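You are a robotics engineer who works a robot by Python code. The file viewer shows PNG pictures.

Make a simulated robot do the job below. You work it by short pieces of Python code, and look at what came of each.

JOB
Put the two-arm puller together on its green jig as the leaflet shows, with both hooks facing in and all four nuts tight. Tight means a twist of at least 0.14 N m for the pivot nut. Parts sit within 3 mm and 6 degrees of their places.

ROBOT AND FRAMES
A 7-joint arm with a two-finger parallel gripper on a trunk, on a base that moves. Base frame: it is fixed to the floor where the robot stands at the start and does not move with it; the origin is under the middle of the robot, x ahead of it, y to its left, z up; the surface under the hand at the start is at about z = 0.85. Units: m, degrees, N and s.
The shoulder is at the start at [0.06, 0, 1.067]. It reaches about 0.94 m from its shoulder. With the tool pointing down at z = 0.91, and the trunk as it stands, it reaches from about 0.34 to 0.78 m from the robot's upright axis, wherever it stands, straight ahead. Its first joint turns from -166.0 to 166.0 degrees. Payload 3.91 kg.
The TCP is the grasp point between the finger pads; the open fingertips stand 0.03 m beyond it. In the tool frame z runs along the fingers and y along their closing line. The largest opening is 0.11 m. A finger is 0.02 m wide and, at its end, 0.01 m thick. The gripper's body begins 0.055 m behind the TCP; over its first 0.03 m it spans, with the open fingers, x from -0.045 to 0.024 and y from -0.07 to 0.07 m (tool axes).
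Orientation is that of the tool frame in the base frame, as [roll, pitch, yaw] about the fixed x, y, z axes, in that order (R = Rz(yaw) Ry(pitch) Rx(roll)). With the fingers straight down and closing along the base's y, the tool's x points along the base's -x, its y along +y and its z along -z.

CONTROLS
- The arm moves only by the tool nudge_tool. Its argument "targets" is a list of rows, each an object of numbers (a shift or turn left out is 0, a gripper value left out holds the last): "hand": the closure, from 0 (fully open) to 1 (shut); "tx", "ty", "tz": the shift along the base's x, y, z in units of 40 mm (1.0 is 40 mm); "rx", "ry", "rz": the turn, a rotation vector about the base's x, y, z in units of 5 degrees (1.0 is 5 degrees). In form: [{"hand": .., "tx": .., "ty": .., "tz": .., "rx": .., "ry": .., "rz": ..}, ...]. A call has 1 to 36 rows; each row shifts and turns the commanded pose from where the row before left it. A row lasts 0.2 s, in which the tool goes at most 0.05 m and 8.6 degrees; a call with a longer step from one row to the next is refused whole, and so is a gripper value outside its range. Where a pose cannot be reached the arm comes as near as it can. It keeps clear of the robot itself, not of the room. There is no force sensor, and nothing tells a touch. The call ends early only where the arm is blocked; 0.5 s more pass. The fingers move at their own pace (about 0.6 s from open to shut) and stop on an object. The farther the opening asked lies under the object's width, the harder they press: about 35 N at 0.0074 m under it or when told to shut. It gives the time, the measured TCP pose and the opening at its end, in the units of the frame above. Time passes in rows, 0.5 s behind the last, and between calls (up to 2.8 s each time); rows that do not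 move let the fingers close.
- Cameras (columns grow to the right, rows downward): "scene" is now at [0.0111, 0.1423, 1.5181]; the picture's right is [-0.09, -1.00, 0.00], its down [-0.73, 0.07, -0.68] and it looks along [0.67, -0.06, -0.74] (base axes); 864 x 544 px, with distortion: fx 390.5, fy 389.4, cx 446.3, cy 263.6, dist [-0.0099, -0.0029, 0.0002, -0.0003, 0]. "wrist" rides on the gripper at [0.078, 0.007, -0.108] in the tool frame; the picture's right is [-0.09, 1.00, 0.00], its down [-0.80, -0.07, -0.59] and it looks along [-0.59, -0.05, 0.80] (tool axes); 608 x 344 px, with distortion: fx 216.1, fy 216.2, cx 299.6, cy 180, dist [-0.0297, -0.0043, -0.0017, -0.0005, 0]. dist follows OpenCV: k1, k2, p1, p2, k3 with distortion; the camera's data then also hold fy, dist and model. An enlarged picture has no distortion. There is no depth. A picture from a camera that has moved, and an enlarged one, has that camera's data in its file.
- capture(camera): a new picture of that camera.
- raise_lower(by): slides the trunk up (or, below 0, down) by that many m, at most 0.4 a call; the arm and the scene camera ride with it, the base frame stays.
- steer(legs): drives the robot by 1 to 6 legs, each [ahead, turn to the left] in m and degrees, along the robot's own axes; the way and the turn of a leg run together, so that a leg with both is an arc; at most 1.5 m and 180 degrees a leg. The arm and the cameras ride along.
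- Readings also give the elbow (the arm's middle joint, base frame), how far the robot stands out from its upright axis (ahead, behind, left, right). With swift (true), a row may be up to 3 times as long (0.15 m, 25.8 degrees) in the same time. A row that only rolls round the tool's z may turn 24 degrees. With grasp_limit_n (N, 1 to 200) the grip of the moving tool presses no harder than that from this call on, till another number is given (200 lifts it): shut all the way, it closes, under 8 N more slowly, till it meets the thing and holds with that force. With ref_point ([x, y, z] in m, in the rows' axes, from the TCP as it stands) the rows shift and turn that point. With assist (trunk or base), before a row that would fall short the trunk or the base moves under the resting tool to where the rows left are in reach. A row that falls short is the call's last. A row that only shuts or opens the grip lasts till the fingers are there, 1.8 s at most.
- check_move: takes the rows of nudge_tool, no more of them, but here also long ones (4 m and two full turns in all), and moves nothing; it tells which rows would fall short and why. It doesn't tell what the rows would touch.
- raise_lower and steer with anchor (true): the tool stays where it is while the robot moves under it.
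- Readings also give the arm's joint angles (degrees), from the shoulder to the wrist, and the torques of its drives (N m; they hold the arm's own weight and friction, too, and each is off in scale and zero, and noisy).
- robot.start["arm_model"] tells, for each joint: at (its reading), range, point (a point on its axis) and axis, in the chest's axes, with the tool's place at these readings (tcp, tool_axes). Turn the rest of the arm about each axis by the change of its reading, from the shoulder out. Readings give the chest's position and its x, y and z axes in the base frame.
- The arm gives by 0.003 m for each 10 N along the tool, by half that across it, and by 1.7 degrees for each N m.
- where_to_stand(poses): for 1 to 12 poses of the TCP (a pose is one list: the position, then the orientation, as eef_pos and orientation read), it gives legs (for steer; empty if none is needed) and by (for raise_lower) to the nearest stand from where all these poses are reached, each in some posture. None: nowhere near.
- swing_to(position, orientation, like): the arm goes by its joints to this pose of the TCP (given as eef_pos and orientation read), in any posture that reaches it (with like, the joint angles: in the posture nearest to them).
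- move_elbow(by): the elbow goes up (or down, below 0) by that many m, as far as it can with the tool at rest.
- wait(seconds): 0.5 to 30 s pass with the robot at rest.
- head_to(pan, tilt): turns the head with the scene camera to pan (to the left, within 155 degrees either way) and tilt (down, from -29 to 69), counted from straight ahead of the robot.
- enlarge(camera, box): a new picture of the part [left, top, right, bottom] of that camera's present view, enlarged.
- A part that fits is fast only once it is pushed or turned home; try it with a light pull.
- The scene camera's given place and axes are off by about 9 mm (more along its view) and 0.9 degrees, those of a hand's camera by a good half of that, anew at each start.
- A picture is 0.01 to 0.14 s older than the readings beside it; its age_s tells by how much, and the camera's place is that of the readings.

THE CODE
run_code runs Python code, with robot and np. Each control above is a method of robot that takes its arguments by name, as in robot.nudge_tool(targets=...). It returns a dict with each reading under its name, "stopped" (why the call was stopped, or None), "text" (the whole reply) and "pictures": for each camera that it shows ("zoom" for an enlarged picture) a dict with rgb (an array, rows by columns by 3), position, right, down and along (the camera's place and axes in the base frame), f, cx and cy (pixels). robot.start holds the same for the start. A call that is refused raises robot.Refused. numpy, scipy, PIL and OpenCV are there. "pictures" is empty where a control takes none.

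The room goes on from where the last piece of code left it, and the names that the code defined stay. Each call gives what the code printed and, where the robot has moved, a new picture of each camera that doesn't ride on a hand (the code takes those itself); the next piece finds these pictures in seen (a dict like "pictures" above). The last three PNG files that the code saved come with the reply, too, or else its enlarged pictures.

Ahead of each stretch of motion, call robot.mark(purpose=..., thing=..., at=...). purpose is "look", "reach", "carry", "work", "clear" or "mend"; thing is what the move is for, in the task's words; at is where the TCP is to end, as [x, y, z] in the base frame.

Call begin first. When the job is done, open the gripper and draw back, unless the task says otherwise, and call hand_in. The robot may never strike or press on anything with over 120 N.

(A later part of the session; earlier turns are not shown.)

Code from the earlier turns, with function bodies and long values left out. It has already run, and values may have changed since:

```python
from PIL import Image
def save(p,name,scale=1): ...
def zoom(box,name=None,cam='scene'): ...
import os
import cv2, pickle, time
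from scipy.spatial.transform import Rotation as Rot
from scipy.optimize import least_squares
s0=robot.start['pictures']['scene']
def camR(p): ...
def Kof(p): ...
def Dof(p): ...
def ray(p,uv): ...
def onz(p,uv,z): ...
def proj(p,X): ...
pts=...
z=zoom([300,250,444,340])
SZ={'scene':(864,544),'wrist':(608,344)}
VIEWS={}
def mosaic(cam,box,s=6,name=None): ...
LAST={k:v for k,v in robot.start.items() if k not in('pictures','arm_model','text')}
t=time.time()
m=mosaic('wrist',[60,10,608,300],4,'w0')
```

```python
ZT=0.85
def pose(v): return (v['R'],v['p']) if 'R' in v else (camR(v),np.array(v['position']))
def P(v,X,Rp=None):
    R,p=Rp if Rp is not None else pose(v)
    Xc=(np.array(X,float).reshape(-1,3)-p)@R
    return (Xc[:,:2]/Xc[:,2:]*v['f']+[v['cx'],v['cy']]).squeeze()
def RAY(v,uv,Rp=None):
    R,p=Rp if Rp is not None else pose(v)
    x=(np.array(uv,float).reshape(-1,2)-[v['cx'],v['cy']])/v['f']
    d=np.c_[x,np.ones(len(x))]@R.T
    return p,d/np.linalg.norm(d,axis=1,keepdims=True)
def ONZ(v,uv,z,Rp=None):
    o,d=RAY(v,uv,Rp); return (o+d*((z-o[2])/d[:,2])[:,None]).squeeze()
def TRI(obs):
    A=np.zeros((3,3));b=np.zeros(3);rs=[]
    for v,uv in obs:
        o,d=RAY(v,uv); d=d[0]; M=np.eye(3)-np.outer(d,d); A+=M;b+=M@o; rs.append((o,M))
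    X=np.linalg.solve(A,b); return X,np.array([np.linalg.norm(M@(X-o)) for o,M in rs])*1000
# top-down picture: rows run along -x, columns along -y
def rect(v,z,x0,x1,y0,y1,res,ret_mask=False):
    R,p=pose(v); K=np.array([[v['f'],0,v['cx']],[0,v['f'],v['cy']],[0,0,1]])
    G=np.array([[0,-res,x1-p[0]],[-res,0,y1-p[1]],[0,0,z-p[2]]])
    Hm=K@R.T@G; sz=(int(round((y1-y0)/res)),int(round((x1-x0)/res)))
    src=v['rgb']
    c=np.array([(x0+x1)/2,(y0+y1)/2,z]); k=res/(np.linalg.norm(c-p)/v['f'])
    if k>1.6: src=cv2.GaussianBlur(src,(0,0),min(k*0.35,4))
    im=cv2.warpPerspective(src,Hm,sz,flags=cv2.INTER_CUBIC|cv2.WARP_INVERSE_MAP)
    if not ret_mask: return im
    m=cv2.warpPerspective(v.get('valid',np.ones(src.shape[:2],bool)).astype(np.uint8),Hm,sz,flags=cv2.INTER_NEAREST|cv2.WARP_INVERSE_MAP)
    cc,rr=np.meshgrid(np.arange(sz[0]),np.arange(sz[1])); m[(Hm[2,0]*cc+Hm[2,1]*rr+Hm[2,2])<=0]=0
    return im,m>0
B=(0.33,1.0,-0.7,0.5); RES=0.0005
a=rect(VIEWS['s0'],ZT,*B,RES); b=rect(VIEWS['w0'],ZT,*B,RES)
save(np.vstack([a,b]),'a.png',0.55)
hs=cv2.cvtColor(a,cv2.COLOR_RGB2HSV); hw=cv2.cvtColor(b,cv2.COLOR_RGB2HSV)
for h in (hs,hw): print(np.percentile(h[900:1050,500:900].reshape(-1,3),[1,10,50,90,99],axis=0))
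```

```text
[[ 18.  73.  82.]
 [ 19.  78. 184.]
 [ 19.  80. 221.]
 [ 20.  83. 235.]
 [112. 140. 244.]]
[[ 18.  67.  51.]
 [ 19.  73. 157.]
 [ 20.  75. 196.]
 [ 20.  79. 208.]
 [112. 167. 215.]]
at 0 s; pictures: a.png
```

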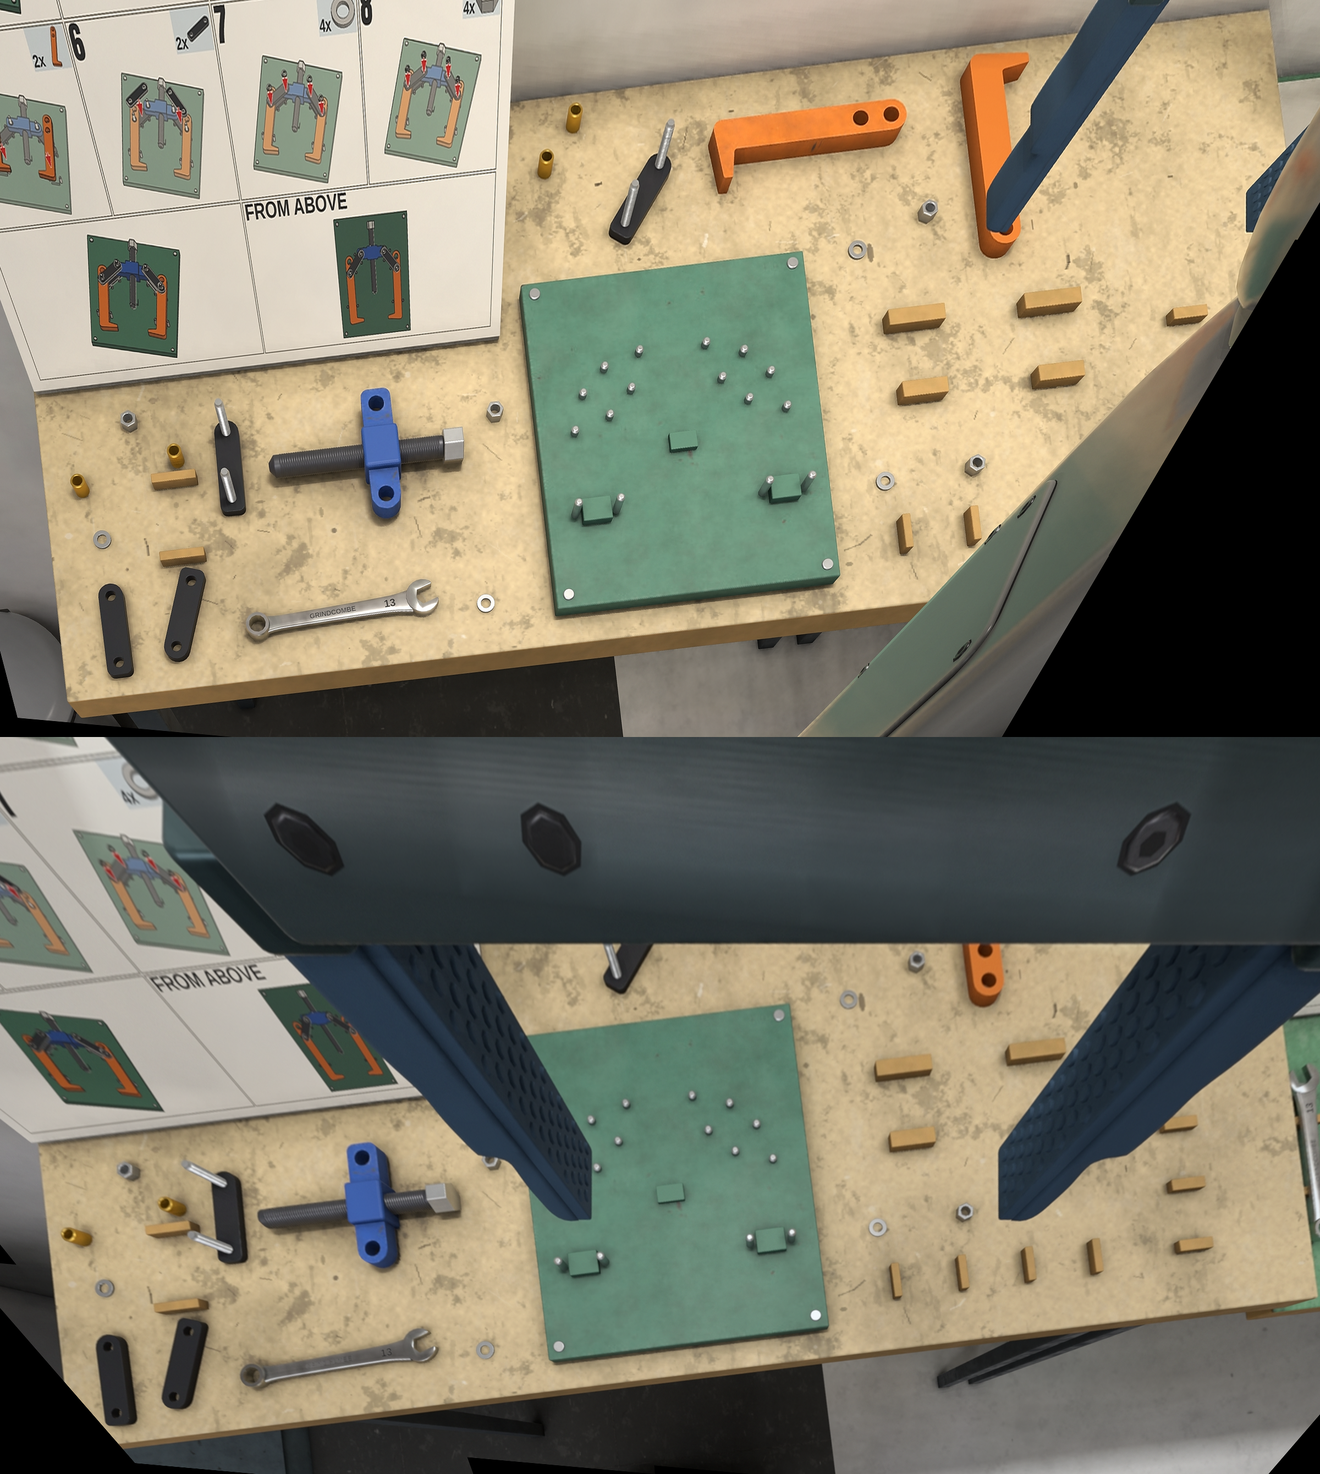

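```python
def tmask(im):
    h=cv2.cvtColor(cv2.GaussianBlur(im,(0,0),1),cv2.COLOR_RGB2HSV)
    return (h[...,0]>=15)&(h[...,0]<=25)&(h[...,1]>=45)&(h[...,1]<=112)&(h[...,2]>70)
def hp(im,m,s1=1.0,s2=8):
    g=np.log(cv2.cvtColor(im,cv2.COLOR_RGB2GRAY).astype(np.float32)+5); mf=m.astype(np.float32)
    a=cv2.GaussianBlur(g*mf,(0,0),s1)/np.maximum(cv2.GaussianBlur(mf,(0,0),s1),1e-3)
    b=cv2.GaussianBlur(g*mf,(0,0),s2)/np.maximum(cv2.GaussianBlur(mf,(0,0),s2),1e-3)
    return ((a-b)*mf).astype(np.float32)
def match(va,vb,Bd=(0.33,1.0,-0.7,0.5),res=0.0005,half=22,search=30,step=30,thr=0.6,z=None,maskf=None):
    z=ZT if z is None else z; maskf=maskf or tmask
    a,ma=rect(va,z,*Bd,res,True); b,mb=rect(vb,z,*Bd,res,True)
    k=np.ones((9,9),np.uint8)
    ma=cv2.erode((ma&maskf(a)).astype(np.uint8),k)>0; mb=cv2.erode((mb&maskf(b)).astype(np.uint8),k)>0
    A=hp(a,ma);Bb=hp(b,mb); out=[]; H,W=A.shape; e=half+search
    for r in range(e,H-e-1,step):
        for c in range(e,W-e-1,step):
            if mb[r-half:r+half+1,c-half:c+half+1].mean()<0.98 or ma[r-half:r+half+1,c-half:c+half+1].mean()<0.7: continue
            T=Bb[r-half:r+half+1,c-half:c+half+1]
            S=cv2.matchTemplate(A[r-e:r+e+1,c-e:c+e+1],T,cv2.TM_CCOEFF_NORMED)
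            _,mx,_,(j,i)=cv2.minMaxLoc(S)
            if mx<thr or min(i,j)==0 or max(i,j)==2*search: continue
            dx=0.5*(S[i,j-1]-S[i,j+1])/(S[i,j-1]-2*S[i,j]+S[i,j+1]); dy=0.5*(S[i-1,j]-S[i+1,j])/(S[i-1,j]-2*S[i,j]+S[i+1,j])
            ra,ca=r+i-search+dy,c+j-search+dx
            if ma[int(ra)-half:int(ra)+half+1,int(ca)-half:int(ca)+half+1].mean()<0.95: continue
            out.append([Bd[1]-ra*res,Bd[3]-ca*res,Bd[1]-r*res,Bd[3]-c*res,mx])
    out=np.array(out).reshape(-1,5)
    if len(out)<2: return np.zeros((0,2)),np.zeros((0,2))
    zz=np.full((len(out),1),z)
    return P(va,np.c_[out[:,:2],zz]),P(vb,np.c_[out[:,2:4],zz])
def dpose(R,p,d):  # delta in the camera's own axes
    return R@Rot.from_rotvec(d[:3]).as_matrix(), p+R@d[3:]
def nom(v): return camR(v),np.array(v['position'])
s0v,w0v=VIEWS['s0'],VIEWS['w0']
for it in range(3):
    ua,ub=match(s0v,w0v,search=40 if it==0 else 6)
    def res(x):
        a=dpose(*nom(s0v),x[:6]); b=dpose(*nom(w0v),x[6:12])
        e=(P(w0v,ONZ(s0v,ua,x[12],a),b)-ub).ravel()/0.5
        e=np.sign(e)*np.sqrt(2*np.log1p(e**2/2))
        return np.r_[e,x[:3]/0.009,x[3:6]/[.004,.004,.007],x[6:9]/0.005,x[9:12]/[.0025,.0025,.004],(x[12]-0.85)/0.005]
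    sol=least_squares(res,np.r_[np.zeros(12),0.85] if it==0 else sol.x,x_scale=0.001)
    x=sol.x; s0v['R'],s0v['p']=dpose(*nom(s0v),x[:6]); w0v['R'],w0v['p']=dpose(*nom(w0v),x[6:12]); ZT=x[12]
    e=P(w0v,ONZ(s0v,ua,ZT))-ub
    print(len(ua),np.median(np.abs(e),axis=0),np.degrees(x[:3]),x[3:6]*1000,np.degrees(x[6:9]),x[9:12]*1000,ZT)
```

```text
388 [0.0856 0.0829] [ 0.3451 -0.5473  0.1896] [ 4.2021  6.3748 -0.6673] [-0.424  -0.1197  0.3349] [ 1.6424  2.6521 -1.1062] 0.8488494467140645
421 [0.0569 0.0642] [ 0.3464 -0.5515  0.1927] [ 4.2197  6.3612 -0.7177] [-0.4266 -0.1174  0.3388] [ 1.6493  2.6518 -1.0797] 0.8488304632643934
421 [0.0561 0.0648] [ 0.3459 -0.5511  0.1924] [ 4.2224  6.3647 -0.7153] [-0.4253 -0.1181  0.3384] [ 1.6504  2.6532 -1.0826] 0.8488294750883465
at 0 s; pictures: none, as the robot has not moved
```

```python
from PIL import ImageDraw
k=1/0.6
def S(u,v): return (u*k,v*k)
def Wp(u,v): return (u*2565/1539,v*1415/849)
BL=ONZ(s0v,S(126,506),ZT+0.002); BR=ONZ(s0v,S(665,428),ZT+0.002); print(BL,BR,np.linalg.norm(BL-BR))
e=(BR-BL)/np.linalg.norm(BR-BL)
for Bc,uv in ((BL,S(22,90)),(BR,S(627,29))):
    o,d=RAY(s0v,uv); d=d[0]; t=((Bc-o)@e)/(d@e); X=o+t*d; print('top',X,np.linalg.norm(X-Bc),np.degrees(np.arctan2(np.linalg.norm((X-Bc)[:2]),(X-Bc)[2])))
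print('leaf line L',TRI([(s0v,S(108,383)),(w0v,Wp(1416,501))]))
print('leaf mid',TRI([(s0v,S(384,347)),(w0v,Wp(1165,537))]))
print('back',ONZ(s0v,[S(655,268),S(1000,225),S(1310,185)],ZT))
for n,a,b in [('boltNL',(796,659),(880,245)),('boltNR',(1114,603),(591,308)),('boltFR',(961,355),(651,547)),('stud a',(348,566),(1245,332)),('stud b',(346,504),(1211,399)),('crosshole n',(548,572),(1057,337)),('crosshole f',(531,491),(1034,421)),('bush',(287,549),(1254,361)),('pinR',(893,418),(721,491)),('tallpin',(1057,519),(625,388))]:
    print(n,TRI([(s0v,S(*a)),(w0v,Wp(*b))]))
def grid(v,z,cx,cy,hx,hy=None,res=0.0002,stepmm=10,marks=None):
    hy=hy or hx
    x1,y1=cx+hx,cy+hy
    im=Image.fromarray(rect(v,z,cx-hx,x1,cy-hy,y1,res)); d=ImageDraw.Draw(im); st=stepmm/1000
    for x in np.arange(np.ceil((cx-hx)/st)*st,x1,st):
        r=(x1-x)/res; d.line([(0,r),(8,r)],fill=(255,0,0)); d.text((10,r-5),f'{x*1000:.0f}',fill=(255,0,0))
    for y in np.arange(np.ceil((cy-hy)/st)*st,y1,st):
        c=(y1-y)/res; d.line([(c,0),(c,8)],fill=(255,0,0)); d.text((c-8,10),f'{y*1000:.0f}',fill=(255,0,0))
    if marks is not None:
        for m in np.array(marks).reshape(-1,np.array(marks).shape[-1]):
            r,c=(x1-m[0])/res,(y1-m[1])/res; d.point((c,r),fill=(255,0,255))
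    return np.array(im)
```

```text
[0.6456 0.4749 0.8508] [0.6925 0.0519 0.8508] 0.425659512670046
top [0.7938 0.4914 1.1165] 0.3047157100187821 29.31387173615417
top [0.8402 0.0683 1.1169] 0.30478818166083 29.18333460975548
leaf line L (array([0.6895, 0.4695, 0.9377]), array([0.0514, 0.0514]))
leaf mid (array([0.7092, 0.2667, 0.9402]), array([0.3676, 0.3676]))
back [[ 0.9125  0.0372  0.8488]
 [ 0.9495 -0.3072  0.8488]
 [ 0.9875 -0.6413  0.8488]]
boltNL (array([ 0.4505, -0.0098,  0.8617]), array([0.2229, 0.2229]))
boltNR (array([ 0.4768, -0.2394,  0.8613]), array([0.1267, 0.1267]))
boltFR (array([ 0.7479, -0.2083,  0.8604]), array([0.1176, 0.1176]))
stud a (array([0.5414, 0.2915, 0.8824]), array([0.7601, 0.7601]))
stud b (array([0.6014, 0.2975, 0.8826]), array([0.3362, 0.3362]))
crosshole n (array([0.5375, 0.153 , 0.8657]), array([0.1434, 0.1434]))
crosshole f (array([0.6185, 0.1627, 0.8659]), array([0.3805, 0.3805]))
bush (array([0.5808, 0.3428, 0.8594]), array([1.2629, 1.2629]))
pinR (array([ 0.6734, -0.1303,  0.864 ]), array([0.2318, 0.2318]))
tallpin (array([ 0.5436, -0.2176,  0.877 ]), array([0.2351, 0.2351]))
at 0 s; pictures: none, as the robot has not moved
```

```python
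AM=robot.start['arm_model']
def FK(q,chest=(0,0,1.0673),head=0.0,allp=False):
    T=np.eye(4); pts=[]
    for i in range(7):
        a=np.array(AM['axis'][i]);a=a/np.linalg.norm(a);pt=np.array(AM['point'][i])
        pts.append(T[:3,:3]@pt+T[:3,3])
        R=Rot.from_rotvec(a*np.radians(q[i]-AM['at'][i])).as_matrix()
        M=np.eye(4);M[:3,:3]=R;M[:3,3]=pt-R@pt; T=T@M
    Rh=Rot.from_euler('z',head,degrees=True).as_matrix()
    p=Rh@(T[:3,:3]@AM['tcp']+T[:3,3])+chest; R=Rh@T[:3,:3]@np.array(AM['tool_axes']).T
    if allp: return p,R,[Rh@a+chest for a in pts]
    return p,R
def RT(h,lean=0,side=0):
    # h: heading of the hand camera's look; lean>0: fingers point ahead (away from the camera's side)
    return Rot.from_euler('z',h,degrees=True).as_matrix()@Rot.from_euler('y',-lean,degrees=True).as_matrix()@Rot.from_euler('x',side,degrees=True).as_matrix()@np.diag([-1.,1,-1])
def rpy(R): return Rot.from_matrix(R).as_euler('xyz',degrees=True)
RNG=np.array(AM['range'])
def IK(p,R,chest,head,q0=None):
    q0=np.array(AM['at'] if q0 is None else q0)
    def f(q):
        a,b=FK(q,chest,head); return np.r_[(a-p)*1000,Rot.from_matrix(b@R.T).as_rotvec()*300,0.01*q[2]]
    s=least_squares(f,q0,bounds=(RNG[:,0],RNG[:,1])); return s.x,np.linalg.norm(s.fun[:6])
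G={'slink1':((0.571,0.2945,0.88),RT(6)),'slink2':((0.815,-0.075,0.88),RT(-28)),'bush4':((0.875,-0.012,0.885),RT(0)),'hookA':((0.855,-0.21,0.88),RT(-84)),'hookB':((0.855,-0.39,0.88),RT(8)),
'w2':((0.45,0.062,0.879),RT(0)),'w2up':((0.45,0.062,0.96),RT(0)),'pl1':((0.424,0.40,0.88),RT(6)),'bush1':((0.552,0.43,0.88),RT(0)),'jig':((0.62,-0.04,0.91),RT(0))}
for bx,by,hd,cz in [(0.16,0,0,1.067),(0.16,0,0,0.97),(0.15,-0.026,-20,1.067),(0.14,-0.04,-30,1.067),(0.14,-0.04,-30,1.0)]:
    print(bx,by,hd,cz)
    for n,(p,R) in G.items():
        q,e=IK(np.array(p),R,np.array([bx,by,cz]),hd); print('   ',n,q.round(0),round(e,1))
print(robot.where_to_stand(poses=[[*map(float,p),*map(float,rpy(R))] for p,R in G.values()]))
```

```text
0.16 0 0 1.067
    slink1 [-40.  34.   0. 115.   0.  32.  34.] 0.0
    slink2 [ 7. 49.  0. 82.  0. 49. 21.] 0.0
    bush4 [ 1. 57.  0. 65.  0. 58. -1.] 0.0
    hookA [18. 60. -0. 60.  0. 60. 66.] 0.0
    hookB [ 30.  83. -16.  12.  16.  84. -41.] 9.5
    w2 [ 37.  32.  58. 147. -57.  32.  71.] 35.0
    w2up [ 40.   1.  56. 147.  -2.  34.  17.] 20.0
    pl1 [-63.  33.   0. 116.   0.  31.  57.] 0.0
    bush1 [-52.  42.   0.  96.   0.  41.  52.] 0.0
    jig [  6.  24.   0. 125.   0.  31.  -6.] 0.0
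0.16 0 0 0.97
    slink1 [-40.  23.   0. 112.   0.  45.  34.] 0.0
    slink2 [ 7. 41.  0. 79.  0. 59. 21.] 0.0
    bush4 [ 1. 50.  0. 62.  0. 68. -1.] 0.0
    hookA [18. 53. -0. 57.  0. 70. 66.] 0.0
    hookB [ 30.  76. -12.  12.  12.  91. -41.] 16.7
    w2 [ 34.  -4.  47. 147.   5.  37.  10.] 14.6
    w2up [-15. -15.   0. 142.   0.  53.  15.] 0.0
    pl1 [-63.  22.   0. 114.   0.  44.  57.] 0.0
    bush1 [-52.  34.   0.  94.   0.  53.  52.] 0.0
    jig [  6.  13.   0. 121.   0.  46.  -6.] 0.0
0.15 -0.026 -20 1.067
    slink1 [-63.  38.   0. 106.   0.  36.  37.] 0.0
    slink2 [-17.  50.   0.  80.   0.  50.  25.] 0.0
    bush4 [-23.  59.   0.  60.   0.  61.   3.] 0.0
    hookA [-6. 60. -0. 60.  0. 60. 70.] 0.0
    hookB [  8.  83.  -0.  12.   0.  85. -36.] 0.2
    w2 [ -0.  27.  48. 147. -53.  25.  76.] 11.5
    w2up [-44.   2.   0. 147.   0.  31.  24.] 0.0
    pl1 [-84.  37.   0. 107.   0.  36.  58.] 0.0
    bush1 [-74.  48.   0.  85.   0.  47.  54.] 0.0
    jig [-21.  26.   0. 123.   0.  32.   1.] 0.0
0.14 -0.04 -30 1.067
    slink1 [-74.  40.   0. 100.   0.  39.  38.] 0.0
    slink2 [-30.  52.   0.  76.   0.  52.  28.] 0.0
    bush4 [-35.  62.   0.  54.   0.  64.   5.] 0.0
    hookA [-18.  61.   0.  57.   0.  62.  72.] 0.0
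    hookB [ -5.  83.  -4.  12.   4.  85. -34.] 2.1
    w2 [-57.  20.   0. 145.  -0.  15.  27.] 0.0
    w2up [-57.   5.   0. 143.   0.  32.  27.] 0.0
    pl1 [-94.  40.   0. 101.   0.  39.  58.] 0.0
    bush1 [-84.  51.   0.  78.   0.  51.  54.] 0.0
    jig [-34.  27.   0. 120.   0.  33.   4.] 0.0
0.14 -0.04 -30 1.0
    slink1 [-74.  34.   0.  99.   0.  47.  38.] 0.0
    slink2 [-30.  47.   0.  74.   0.  59.  28.] 0.0
    bush4 [-35.  58.   0.  51.   0.  71.   5.] 0.0
    hookA [-18.  57.   0.  55.   0.  69.  72.] 0.0
    hookB [ -5.  78. -11.  12.  11.  90. -35.] 6.0
    w2 [-57.   8.   0. 143.   0.  29.  27.] 0.0
    w2up [-57.  -4.   0. 138.   0.  46.  27.] 0.0
    pl1 [ 39. -84.  83.  99.  83.  96.   5.] 0.0
    bush1 [-84.  46.   0.  76.   0.  58.  54.] 0.0
    jig [-34.  20.   0. 117.   0.  43.   4.] 0.0
{'stopped': None, 'text': 'legs: [[0.0, -26.6], [0.3354, 0.0], [0.0, 26.6]]\nby: -0.2', 'legs': [[0.0, -26.6], [0.3354, 0.0], [0.0, 26.6]], 'by': -0.2, 'pictures': {}}
at 0 s; pictures: scene
```

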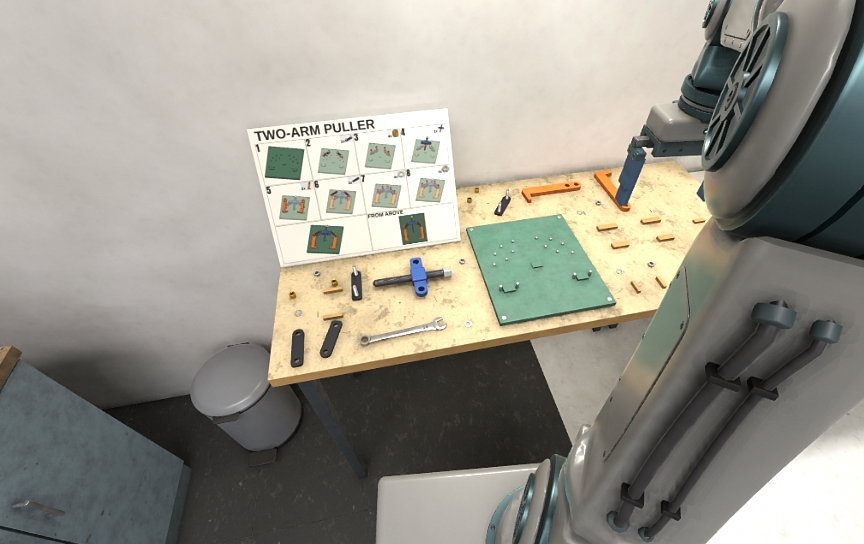

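```python
def rows_to(p0,R0,p1,R1):
    d=(np.array(p1)-p0)/0.04; w=Rot.from_matrix(R1@R0.T).as_rotvec(degrees=True)/5
    return dict(tx=float(d[0]),ty=float(d[1]),tz=float(d[2]),rx=float(w[0]),ry=float(w[1]),rz=float(w[2]))
p0=np.array(robot.start['eef_pos']);R0=RT(0)
for bx,by,hd in [(0.15,-0.12,0),(0.15,-0.12,-15)]:
    Rh=Rot.from_euler('z',-hd,degrees=True).as_matrix()
    print(bx,by,hd)
    for n,(p,R) in G.items():
        pp=Rh@(np.array(p)-[bx,by,0]); RR=Rh@R
        q,e=IK(np.array(p),R,np.array([bx,by,1.067]),hd)
        r=robot.check_move(targets=[rows_to(p0,R0,pp+[0,0,0.1],RR),dict(tz=-2.5)])
        print('  ',n,q.round(0),round(e,1),r['text'][:200])
```

```text
0.15 -0.12 0
   slink1 [-49.  43.   0.  95.   0.  42.  43.] 0.0 every row is in reach
   slink2 [-4. 50.  0. 80.  0. 50. 32.] 0.0 every row is in reach
   bush4 [-9. 60.  0. 58.  0. 61.  9.] 0.0 every row is in reach
   hookA [ 8. 57. -0. 67.  0. 57. 76.] 0.0 every row is in reach
   hookB [ 23.  66.  -0.  47.   0.  67. -31.] 0.0 every row is in reach
   w2 [-37.  20.   0. 144.  -0.  16.  37.] 0.0 every row is in reach
   w2up [-37.   7.   0. 141.   0.  32.  37.] 0.0 every row is in reach
   pl1 [-68.  44.   0.  92.   0.  44.  62.] 0.0 every row is in reach
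   bush1 [-58.  56.   0.  68.   0.  56.  58.] 0.0 every row is in reach
   jig [-11.  26.   0. 122.   0.  32.  11.] 0.0 every row is in reach
0.15 -0.12 -15
   slink1 [-65.  45.   0.  92.   0.  44.  44.] 0.0 every row is in reach
   slink2 [-21.  50.   0.  79.   0.  50.  34.] 0.0 every row is in reach
   bush4 [-25.  61.   0.  57.   0.  62.  10.] 0.0 every row is in reach
   hookA [-8. 57. -0. 67.  0. 57. 77.] 0.0 every row is in reach
   hookB [  6.  65.   0.  49.   0.  66. -29.] 0.0 every row is in reach
   w2 [-54.  21.   0. 142.  -0.  17.  39.] 0.0 every row is in reach
   w2up [-54.   8.   0. 139.   0.  33.  39.] 0.0 every row is in reach
   pl1 [-83.  46.   0.  88.   0.  46.  62.] 0.0 every row is in reach
   bush1 [-74.  58.   0.  63.   0.  59.  59.] 0.0 every row is in reach
   jig [-28.  27.   0. 121.   0.  32.  13.] 0.0 every row is in reach
at 0 s; pictures: scene
```

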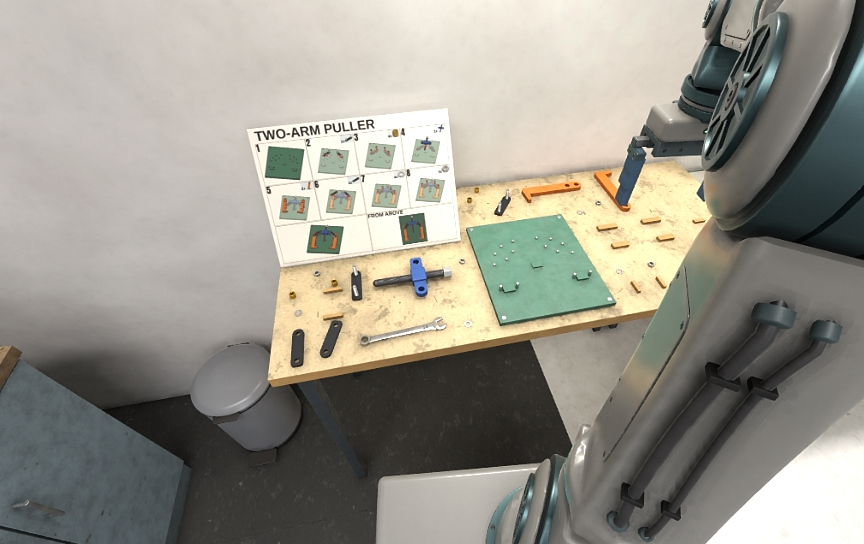

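```python
LOG=[]
def upd(r,show=True):
    global LAST
    LAST={k:v for k,v in r.items() if k not in('pictures','text')}
    LOG.append(dict(LAST))
    if show: print({k:LAST.get(k) for k in ['stopped','t','eef_pos','orientation','width','joint angles','joint torques','chest position','robot x, y, heading']})
robot.mark(purpose='reach',thing='a stand from which the jig and all parts are in reach',at=[0.58,-0.327,1.192])
r=robot.steer(legs=[[0.03,-45],[0.14,0],[0.03,45]])
print(r['text']); upd(r,False); print(r['pictures'].keys())
```

```text
t: 5.7
eef_pos: [0.5838, -0.3233, 1.192]
orientation: [-180.0, 0.0, -179.4]
width: 0.11
joint angles: [26.8, 5.2, -2.7, 98.4, 0.2, 76.4, -29.6]
joint torques: [-0.21, -13.88, -1.89, -8.28, 0.16, -0.18, 0.12]
elbow: [0.2812, -0.1536, 1.4431]
trunk travel left (down, up): [-0.512, 0.098]
robot x, y, heading: [0.1544, -0.1211, 0.5]
stands out: [0.48, 0.257, 0.258, 0.276]
chest position: [0.1547, -0.1206, 1.0673]
chest axes: [[1.0, 0.0089, -0.0001], [-0.0089, 1.0, 0.0], [0.0001, 0.0, 1.0]]
head pan, tilt: [-5.1, 47.5]
dict_keys([])
at 6 s; pictures: scene
```

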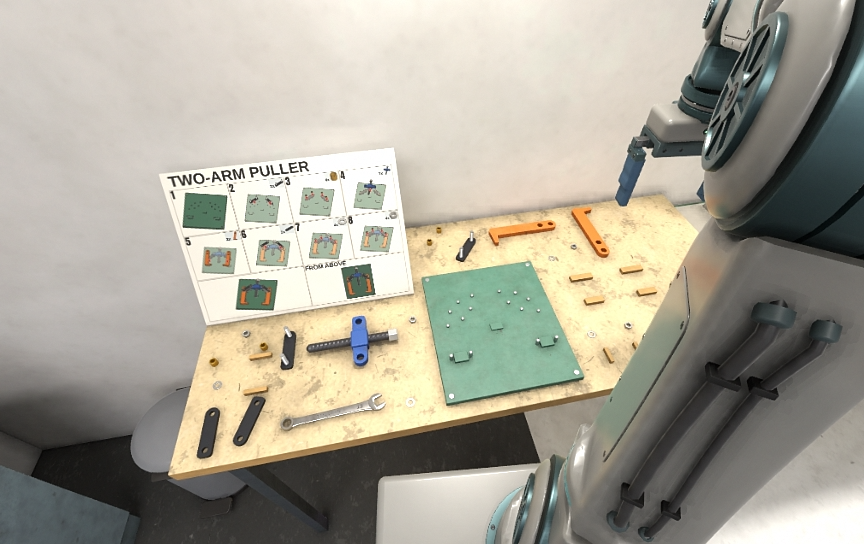

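```python
s1v=mosaic('scene',[160,140,700,490],6,'s1'); w1v=mosaic('wrist',[60,0,608,260],4,'w1')
print(s1v['rgb'].shape,s1v['position'],w1v['position'],w1v['right'],w1v['along'])
print(LAST['eef_pos'],FK(LAST['joint angles'],np.array(LAST['chest position']),0.51)[0])
save(s1v,'a.png',0.5); save(w1v,'b.png',0.6)
```

```text
(2125, 3277, 3) [0.1644 0.0216 1.5181] [ 0.5054 -0.3154  1.3003] [0.08   0.9968 0.0003] [ 0.5915 -0.0471 -0.805 ]
[0.5838, -0.3233, 1.192] [ 0.5837 -0.323   1.1918]
at 6 s; pictures: a.png, b.png
```

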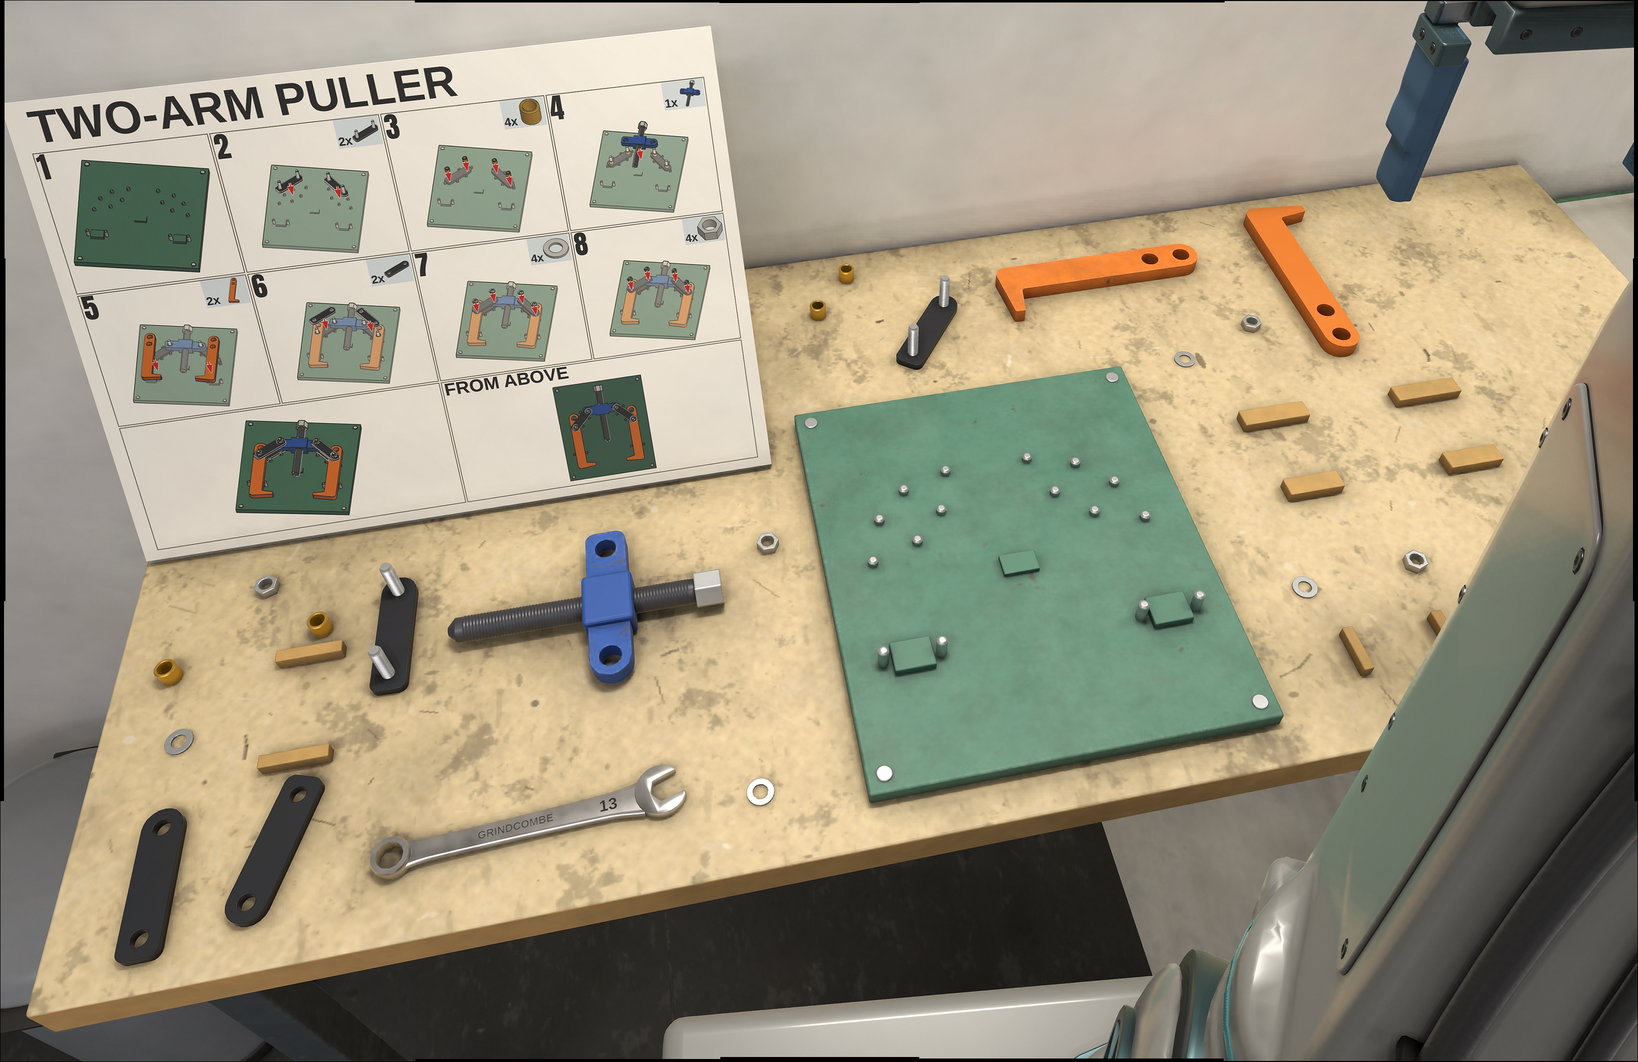

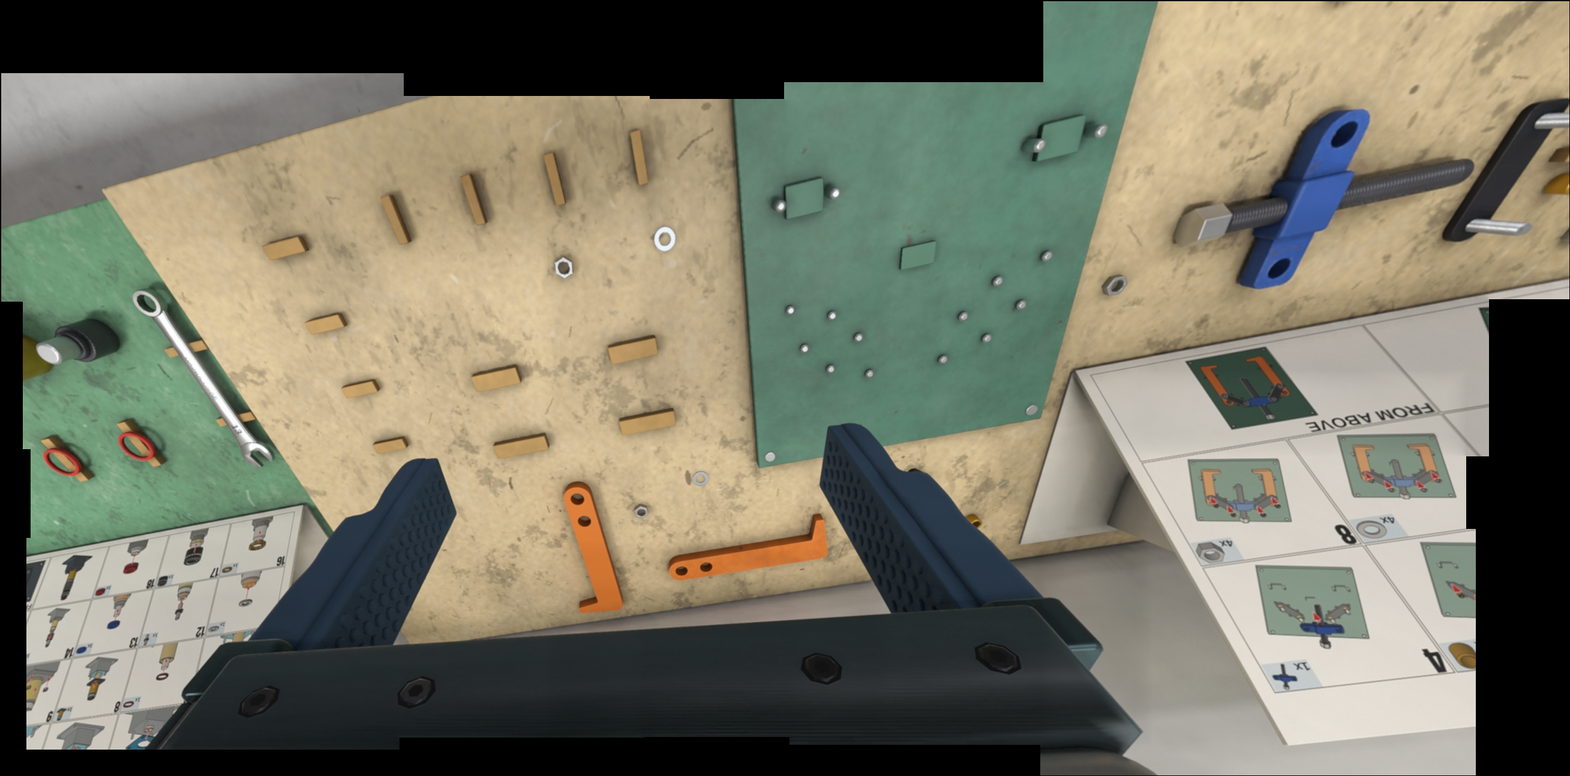

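```python
XS=sol.x[:6].copy(); XW=sol.x[6:12].copy()
s1v['R'],s1v['p']=dpose(*nom(s1v),XS); w1v['R'],w1v['p']=dpose(*nom(w1v),XW)
def rob(e): return np.sign(e)*np.sqrt(2*np.log1p(e**2/2))
names=['s1','s0','w0','w1']
for it in range(3):
    pairs=[(a,b,*match(VIEWS[a],VIEWS[b],search=24 if it==0 else 5,step=36)) for a,b in [('s1','s0'),('s1','w0'),('s1','w1'),('w0','w1'),('s0','w1')]]
    def res(x):
        Pz={n:dpose(*nom(VIEWS[n]),x[6*i:6*i+6]) for i,n in enumerate(names)}; zt=x[24]; o=[]
        for a,b,ua,ub in pairs:
            o.append(rob((P(VIEWS[b],ONZ(VIEWS[a],ua,zt,Pz[a]),Pz[b])-ub).ravel()/0.2))
        o+=[x[:3]/0.009,x[3:6]/[.004,.004,.007],x[18:21]/0.005,x[21:24]/[.0025,.0025,.004],[(zt-0.85)/0.005],
            (x[0:3]-x[6:9])/0.003,(x[3:6]-x[9:12])/0.0015,(x[12:15]-x[18:21])/0.003,(x[15:18]-x[21:24])/0.0015]
        return np.concatenate(o)
    sol4=least_squares(res,np.r_[XS,XS,XW,XW,ZT] if it==0 else sol4.x,x_scale=0.001); x=sol4.x
    for i,n in enumerate(names): VIEWS[n]['R'],VIEWS[n]['p']=dpose(*nom(VIEWS[n]),x[6*i:6*i+6])
    ZT=x[24]
for a,b,ua,ub in pairs: print(a,b,len(ua),np.median(np.abs(P(VIEWS[b],ONZ(VIEWS[a],ua,ZT))-ub),axis=0))
for i,n in enumerate(names): print(n,np.degrees(x[6*i:6*i+3]),x[6*i+3:6*i+6]*1000)
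print(ZT)
XS=x[:6].copy(); XW=x[18:24].copy()
save(grid(s1v,ZT+0.015,0.62,-0.115,0.10,0.13,0.0002),'a.png')
save(grid(w1v,ZT+0.015,0.62,-0.115,0.10,0.13,0.0002),'b.png')
```

```text
s1 s0 470 [0.0605 0.072 ]
s1 w0 297 [0.0547 0.0895]
s1 w1 352 [0.0682 0.1248]
w0 w1 309 [0.0925 0.0924]
s0 w1 322 [0.0569 0.0605]
s1 [ 0.331  -0.819  -0.0788] [7.2252 5.9007 0.5636]
s0 [ 0.3393 -0.825  -0.0642] [6.9809 6.4639 0.319 ]
w0 [-0.4312  0.1161  0.0596] [ 4.1843  2.4611 -2.0704]
w1 [-0.4548  0.0908  0.0806] [ 2.7997  1.7548 -1.7367]
0.8536725958574423
at 6 s; pictures: a.png, b.png
```

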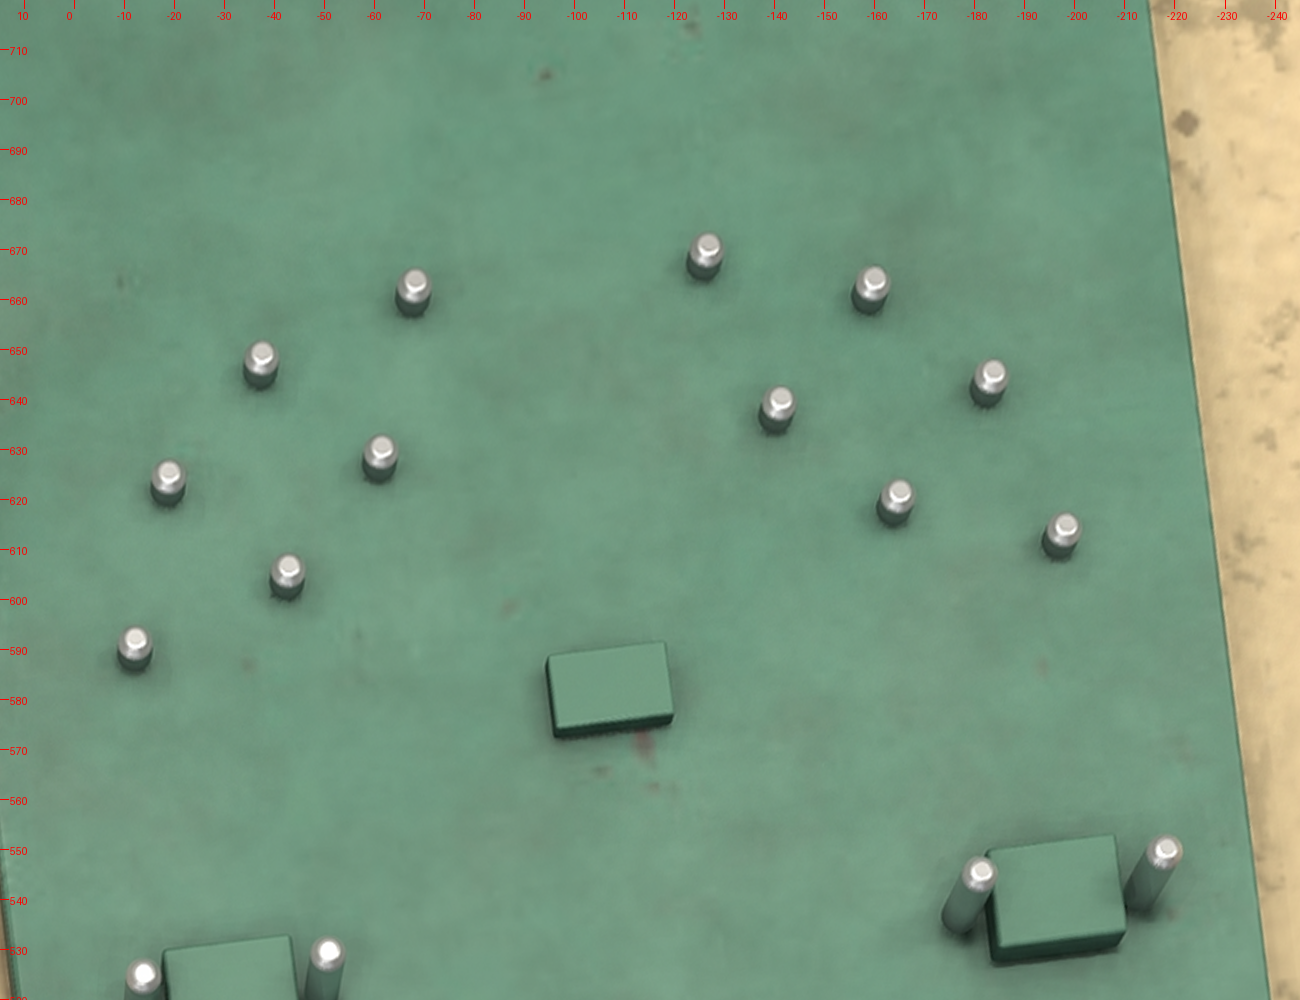

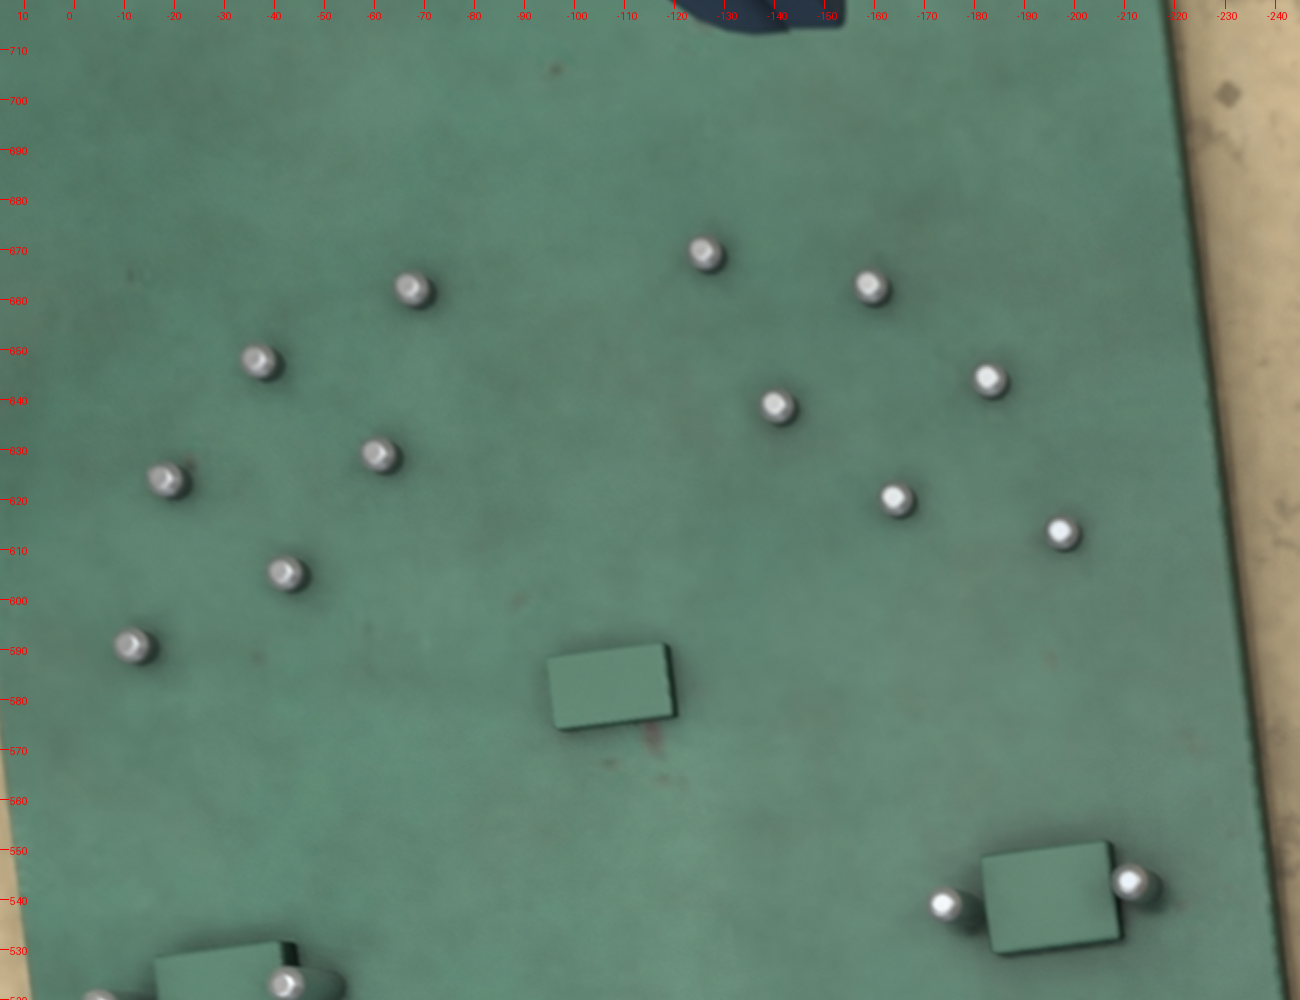

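```python
def crop(v,c,hw,hh=None,s=3,marks=None,gamma=1.0,tick=20,col=(255,0,255)):
    hh=hh or hw; x0,y0=int(c[0]-hw),int(c[1]-hh)
    A=np.array([[s,0,-x0*s],[0,s,-y0*s]],float)
    a=cv2.warpAffine(v['rgb'],A,(int(2*hw*s),int(2*hh*s)),flags=cv2.INTER_CUBIC)
    if gamma!=1: a=(255*(a/255.)**gamma).astype(np.uint8)
    im=Image.fromarray(a); d=ImageDraw.Draw(im)
    if tick:
        for u in range((x0//tick+1)*tick,int(x0+2*hw),tick): d.line([((u-x0)*s,0),((u-x0)*s,6)],fill=(255,0,0)); d.text(((u-x0)*s-10,8),str(u),fill=(255,0,0))
        for u in range((y0//tick+1)*tick,int(y0+2*hh),tick): d.line([(0,(u-y0)*s),(6,(u-y0)*s)],fill=(255,0,0)); d.text((8,(u-y0)*s-5),str(u),fill=(255,0,0))
    if marks is not None:
        for m in np.array(marks).reshape(-1,2):
            u,w=(m[0]-x0)*s,(m[1]-y0)*s; d.rectangle([u-0.5,w-0.5,u+0.5,w+0.5],fill=col)
    return np.array(im)
fl=mosaic('wrist',[170,135,240,185],6,'fl'); fr=mosaic('wrist',[365,120,435,175],6,'fr')
# nominal camera in the tool frame
Rtool=Rot.from_euler('z',0.51,degrees=True).as_matrix()@np.array(AM['tool_axes']).T
print(Rtool.T@camR(w1v), Rtool.T@(w1v['position']-np.array(LAST['eef_pos'])))
print(fl['rgb'].shape,fr['rgb'].shape)
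save(crop(fl,(300,220),300,220,2,gamma=0.6,tick=40),'a.png'); save(crop(fr,(300,220),300,220,2,gamma=0.6,tick=40),'b.png')
```

```text
[[-0.0889 -0.8017 -0.5911]
 [ 0.996  -0.0718 -0.0525]
 [-0.0003 -0.5934  0.8049]] [ 0.0783  0.0086 -0.1083]
(331, 582, 3) (340, 587, 3)
at 6 s; pictures: a.png, b.png
```

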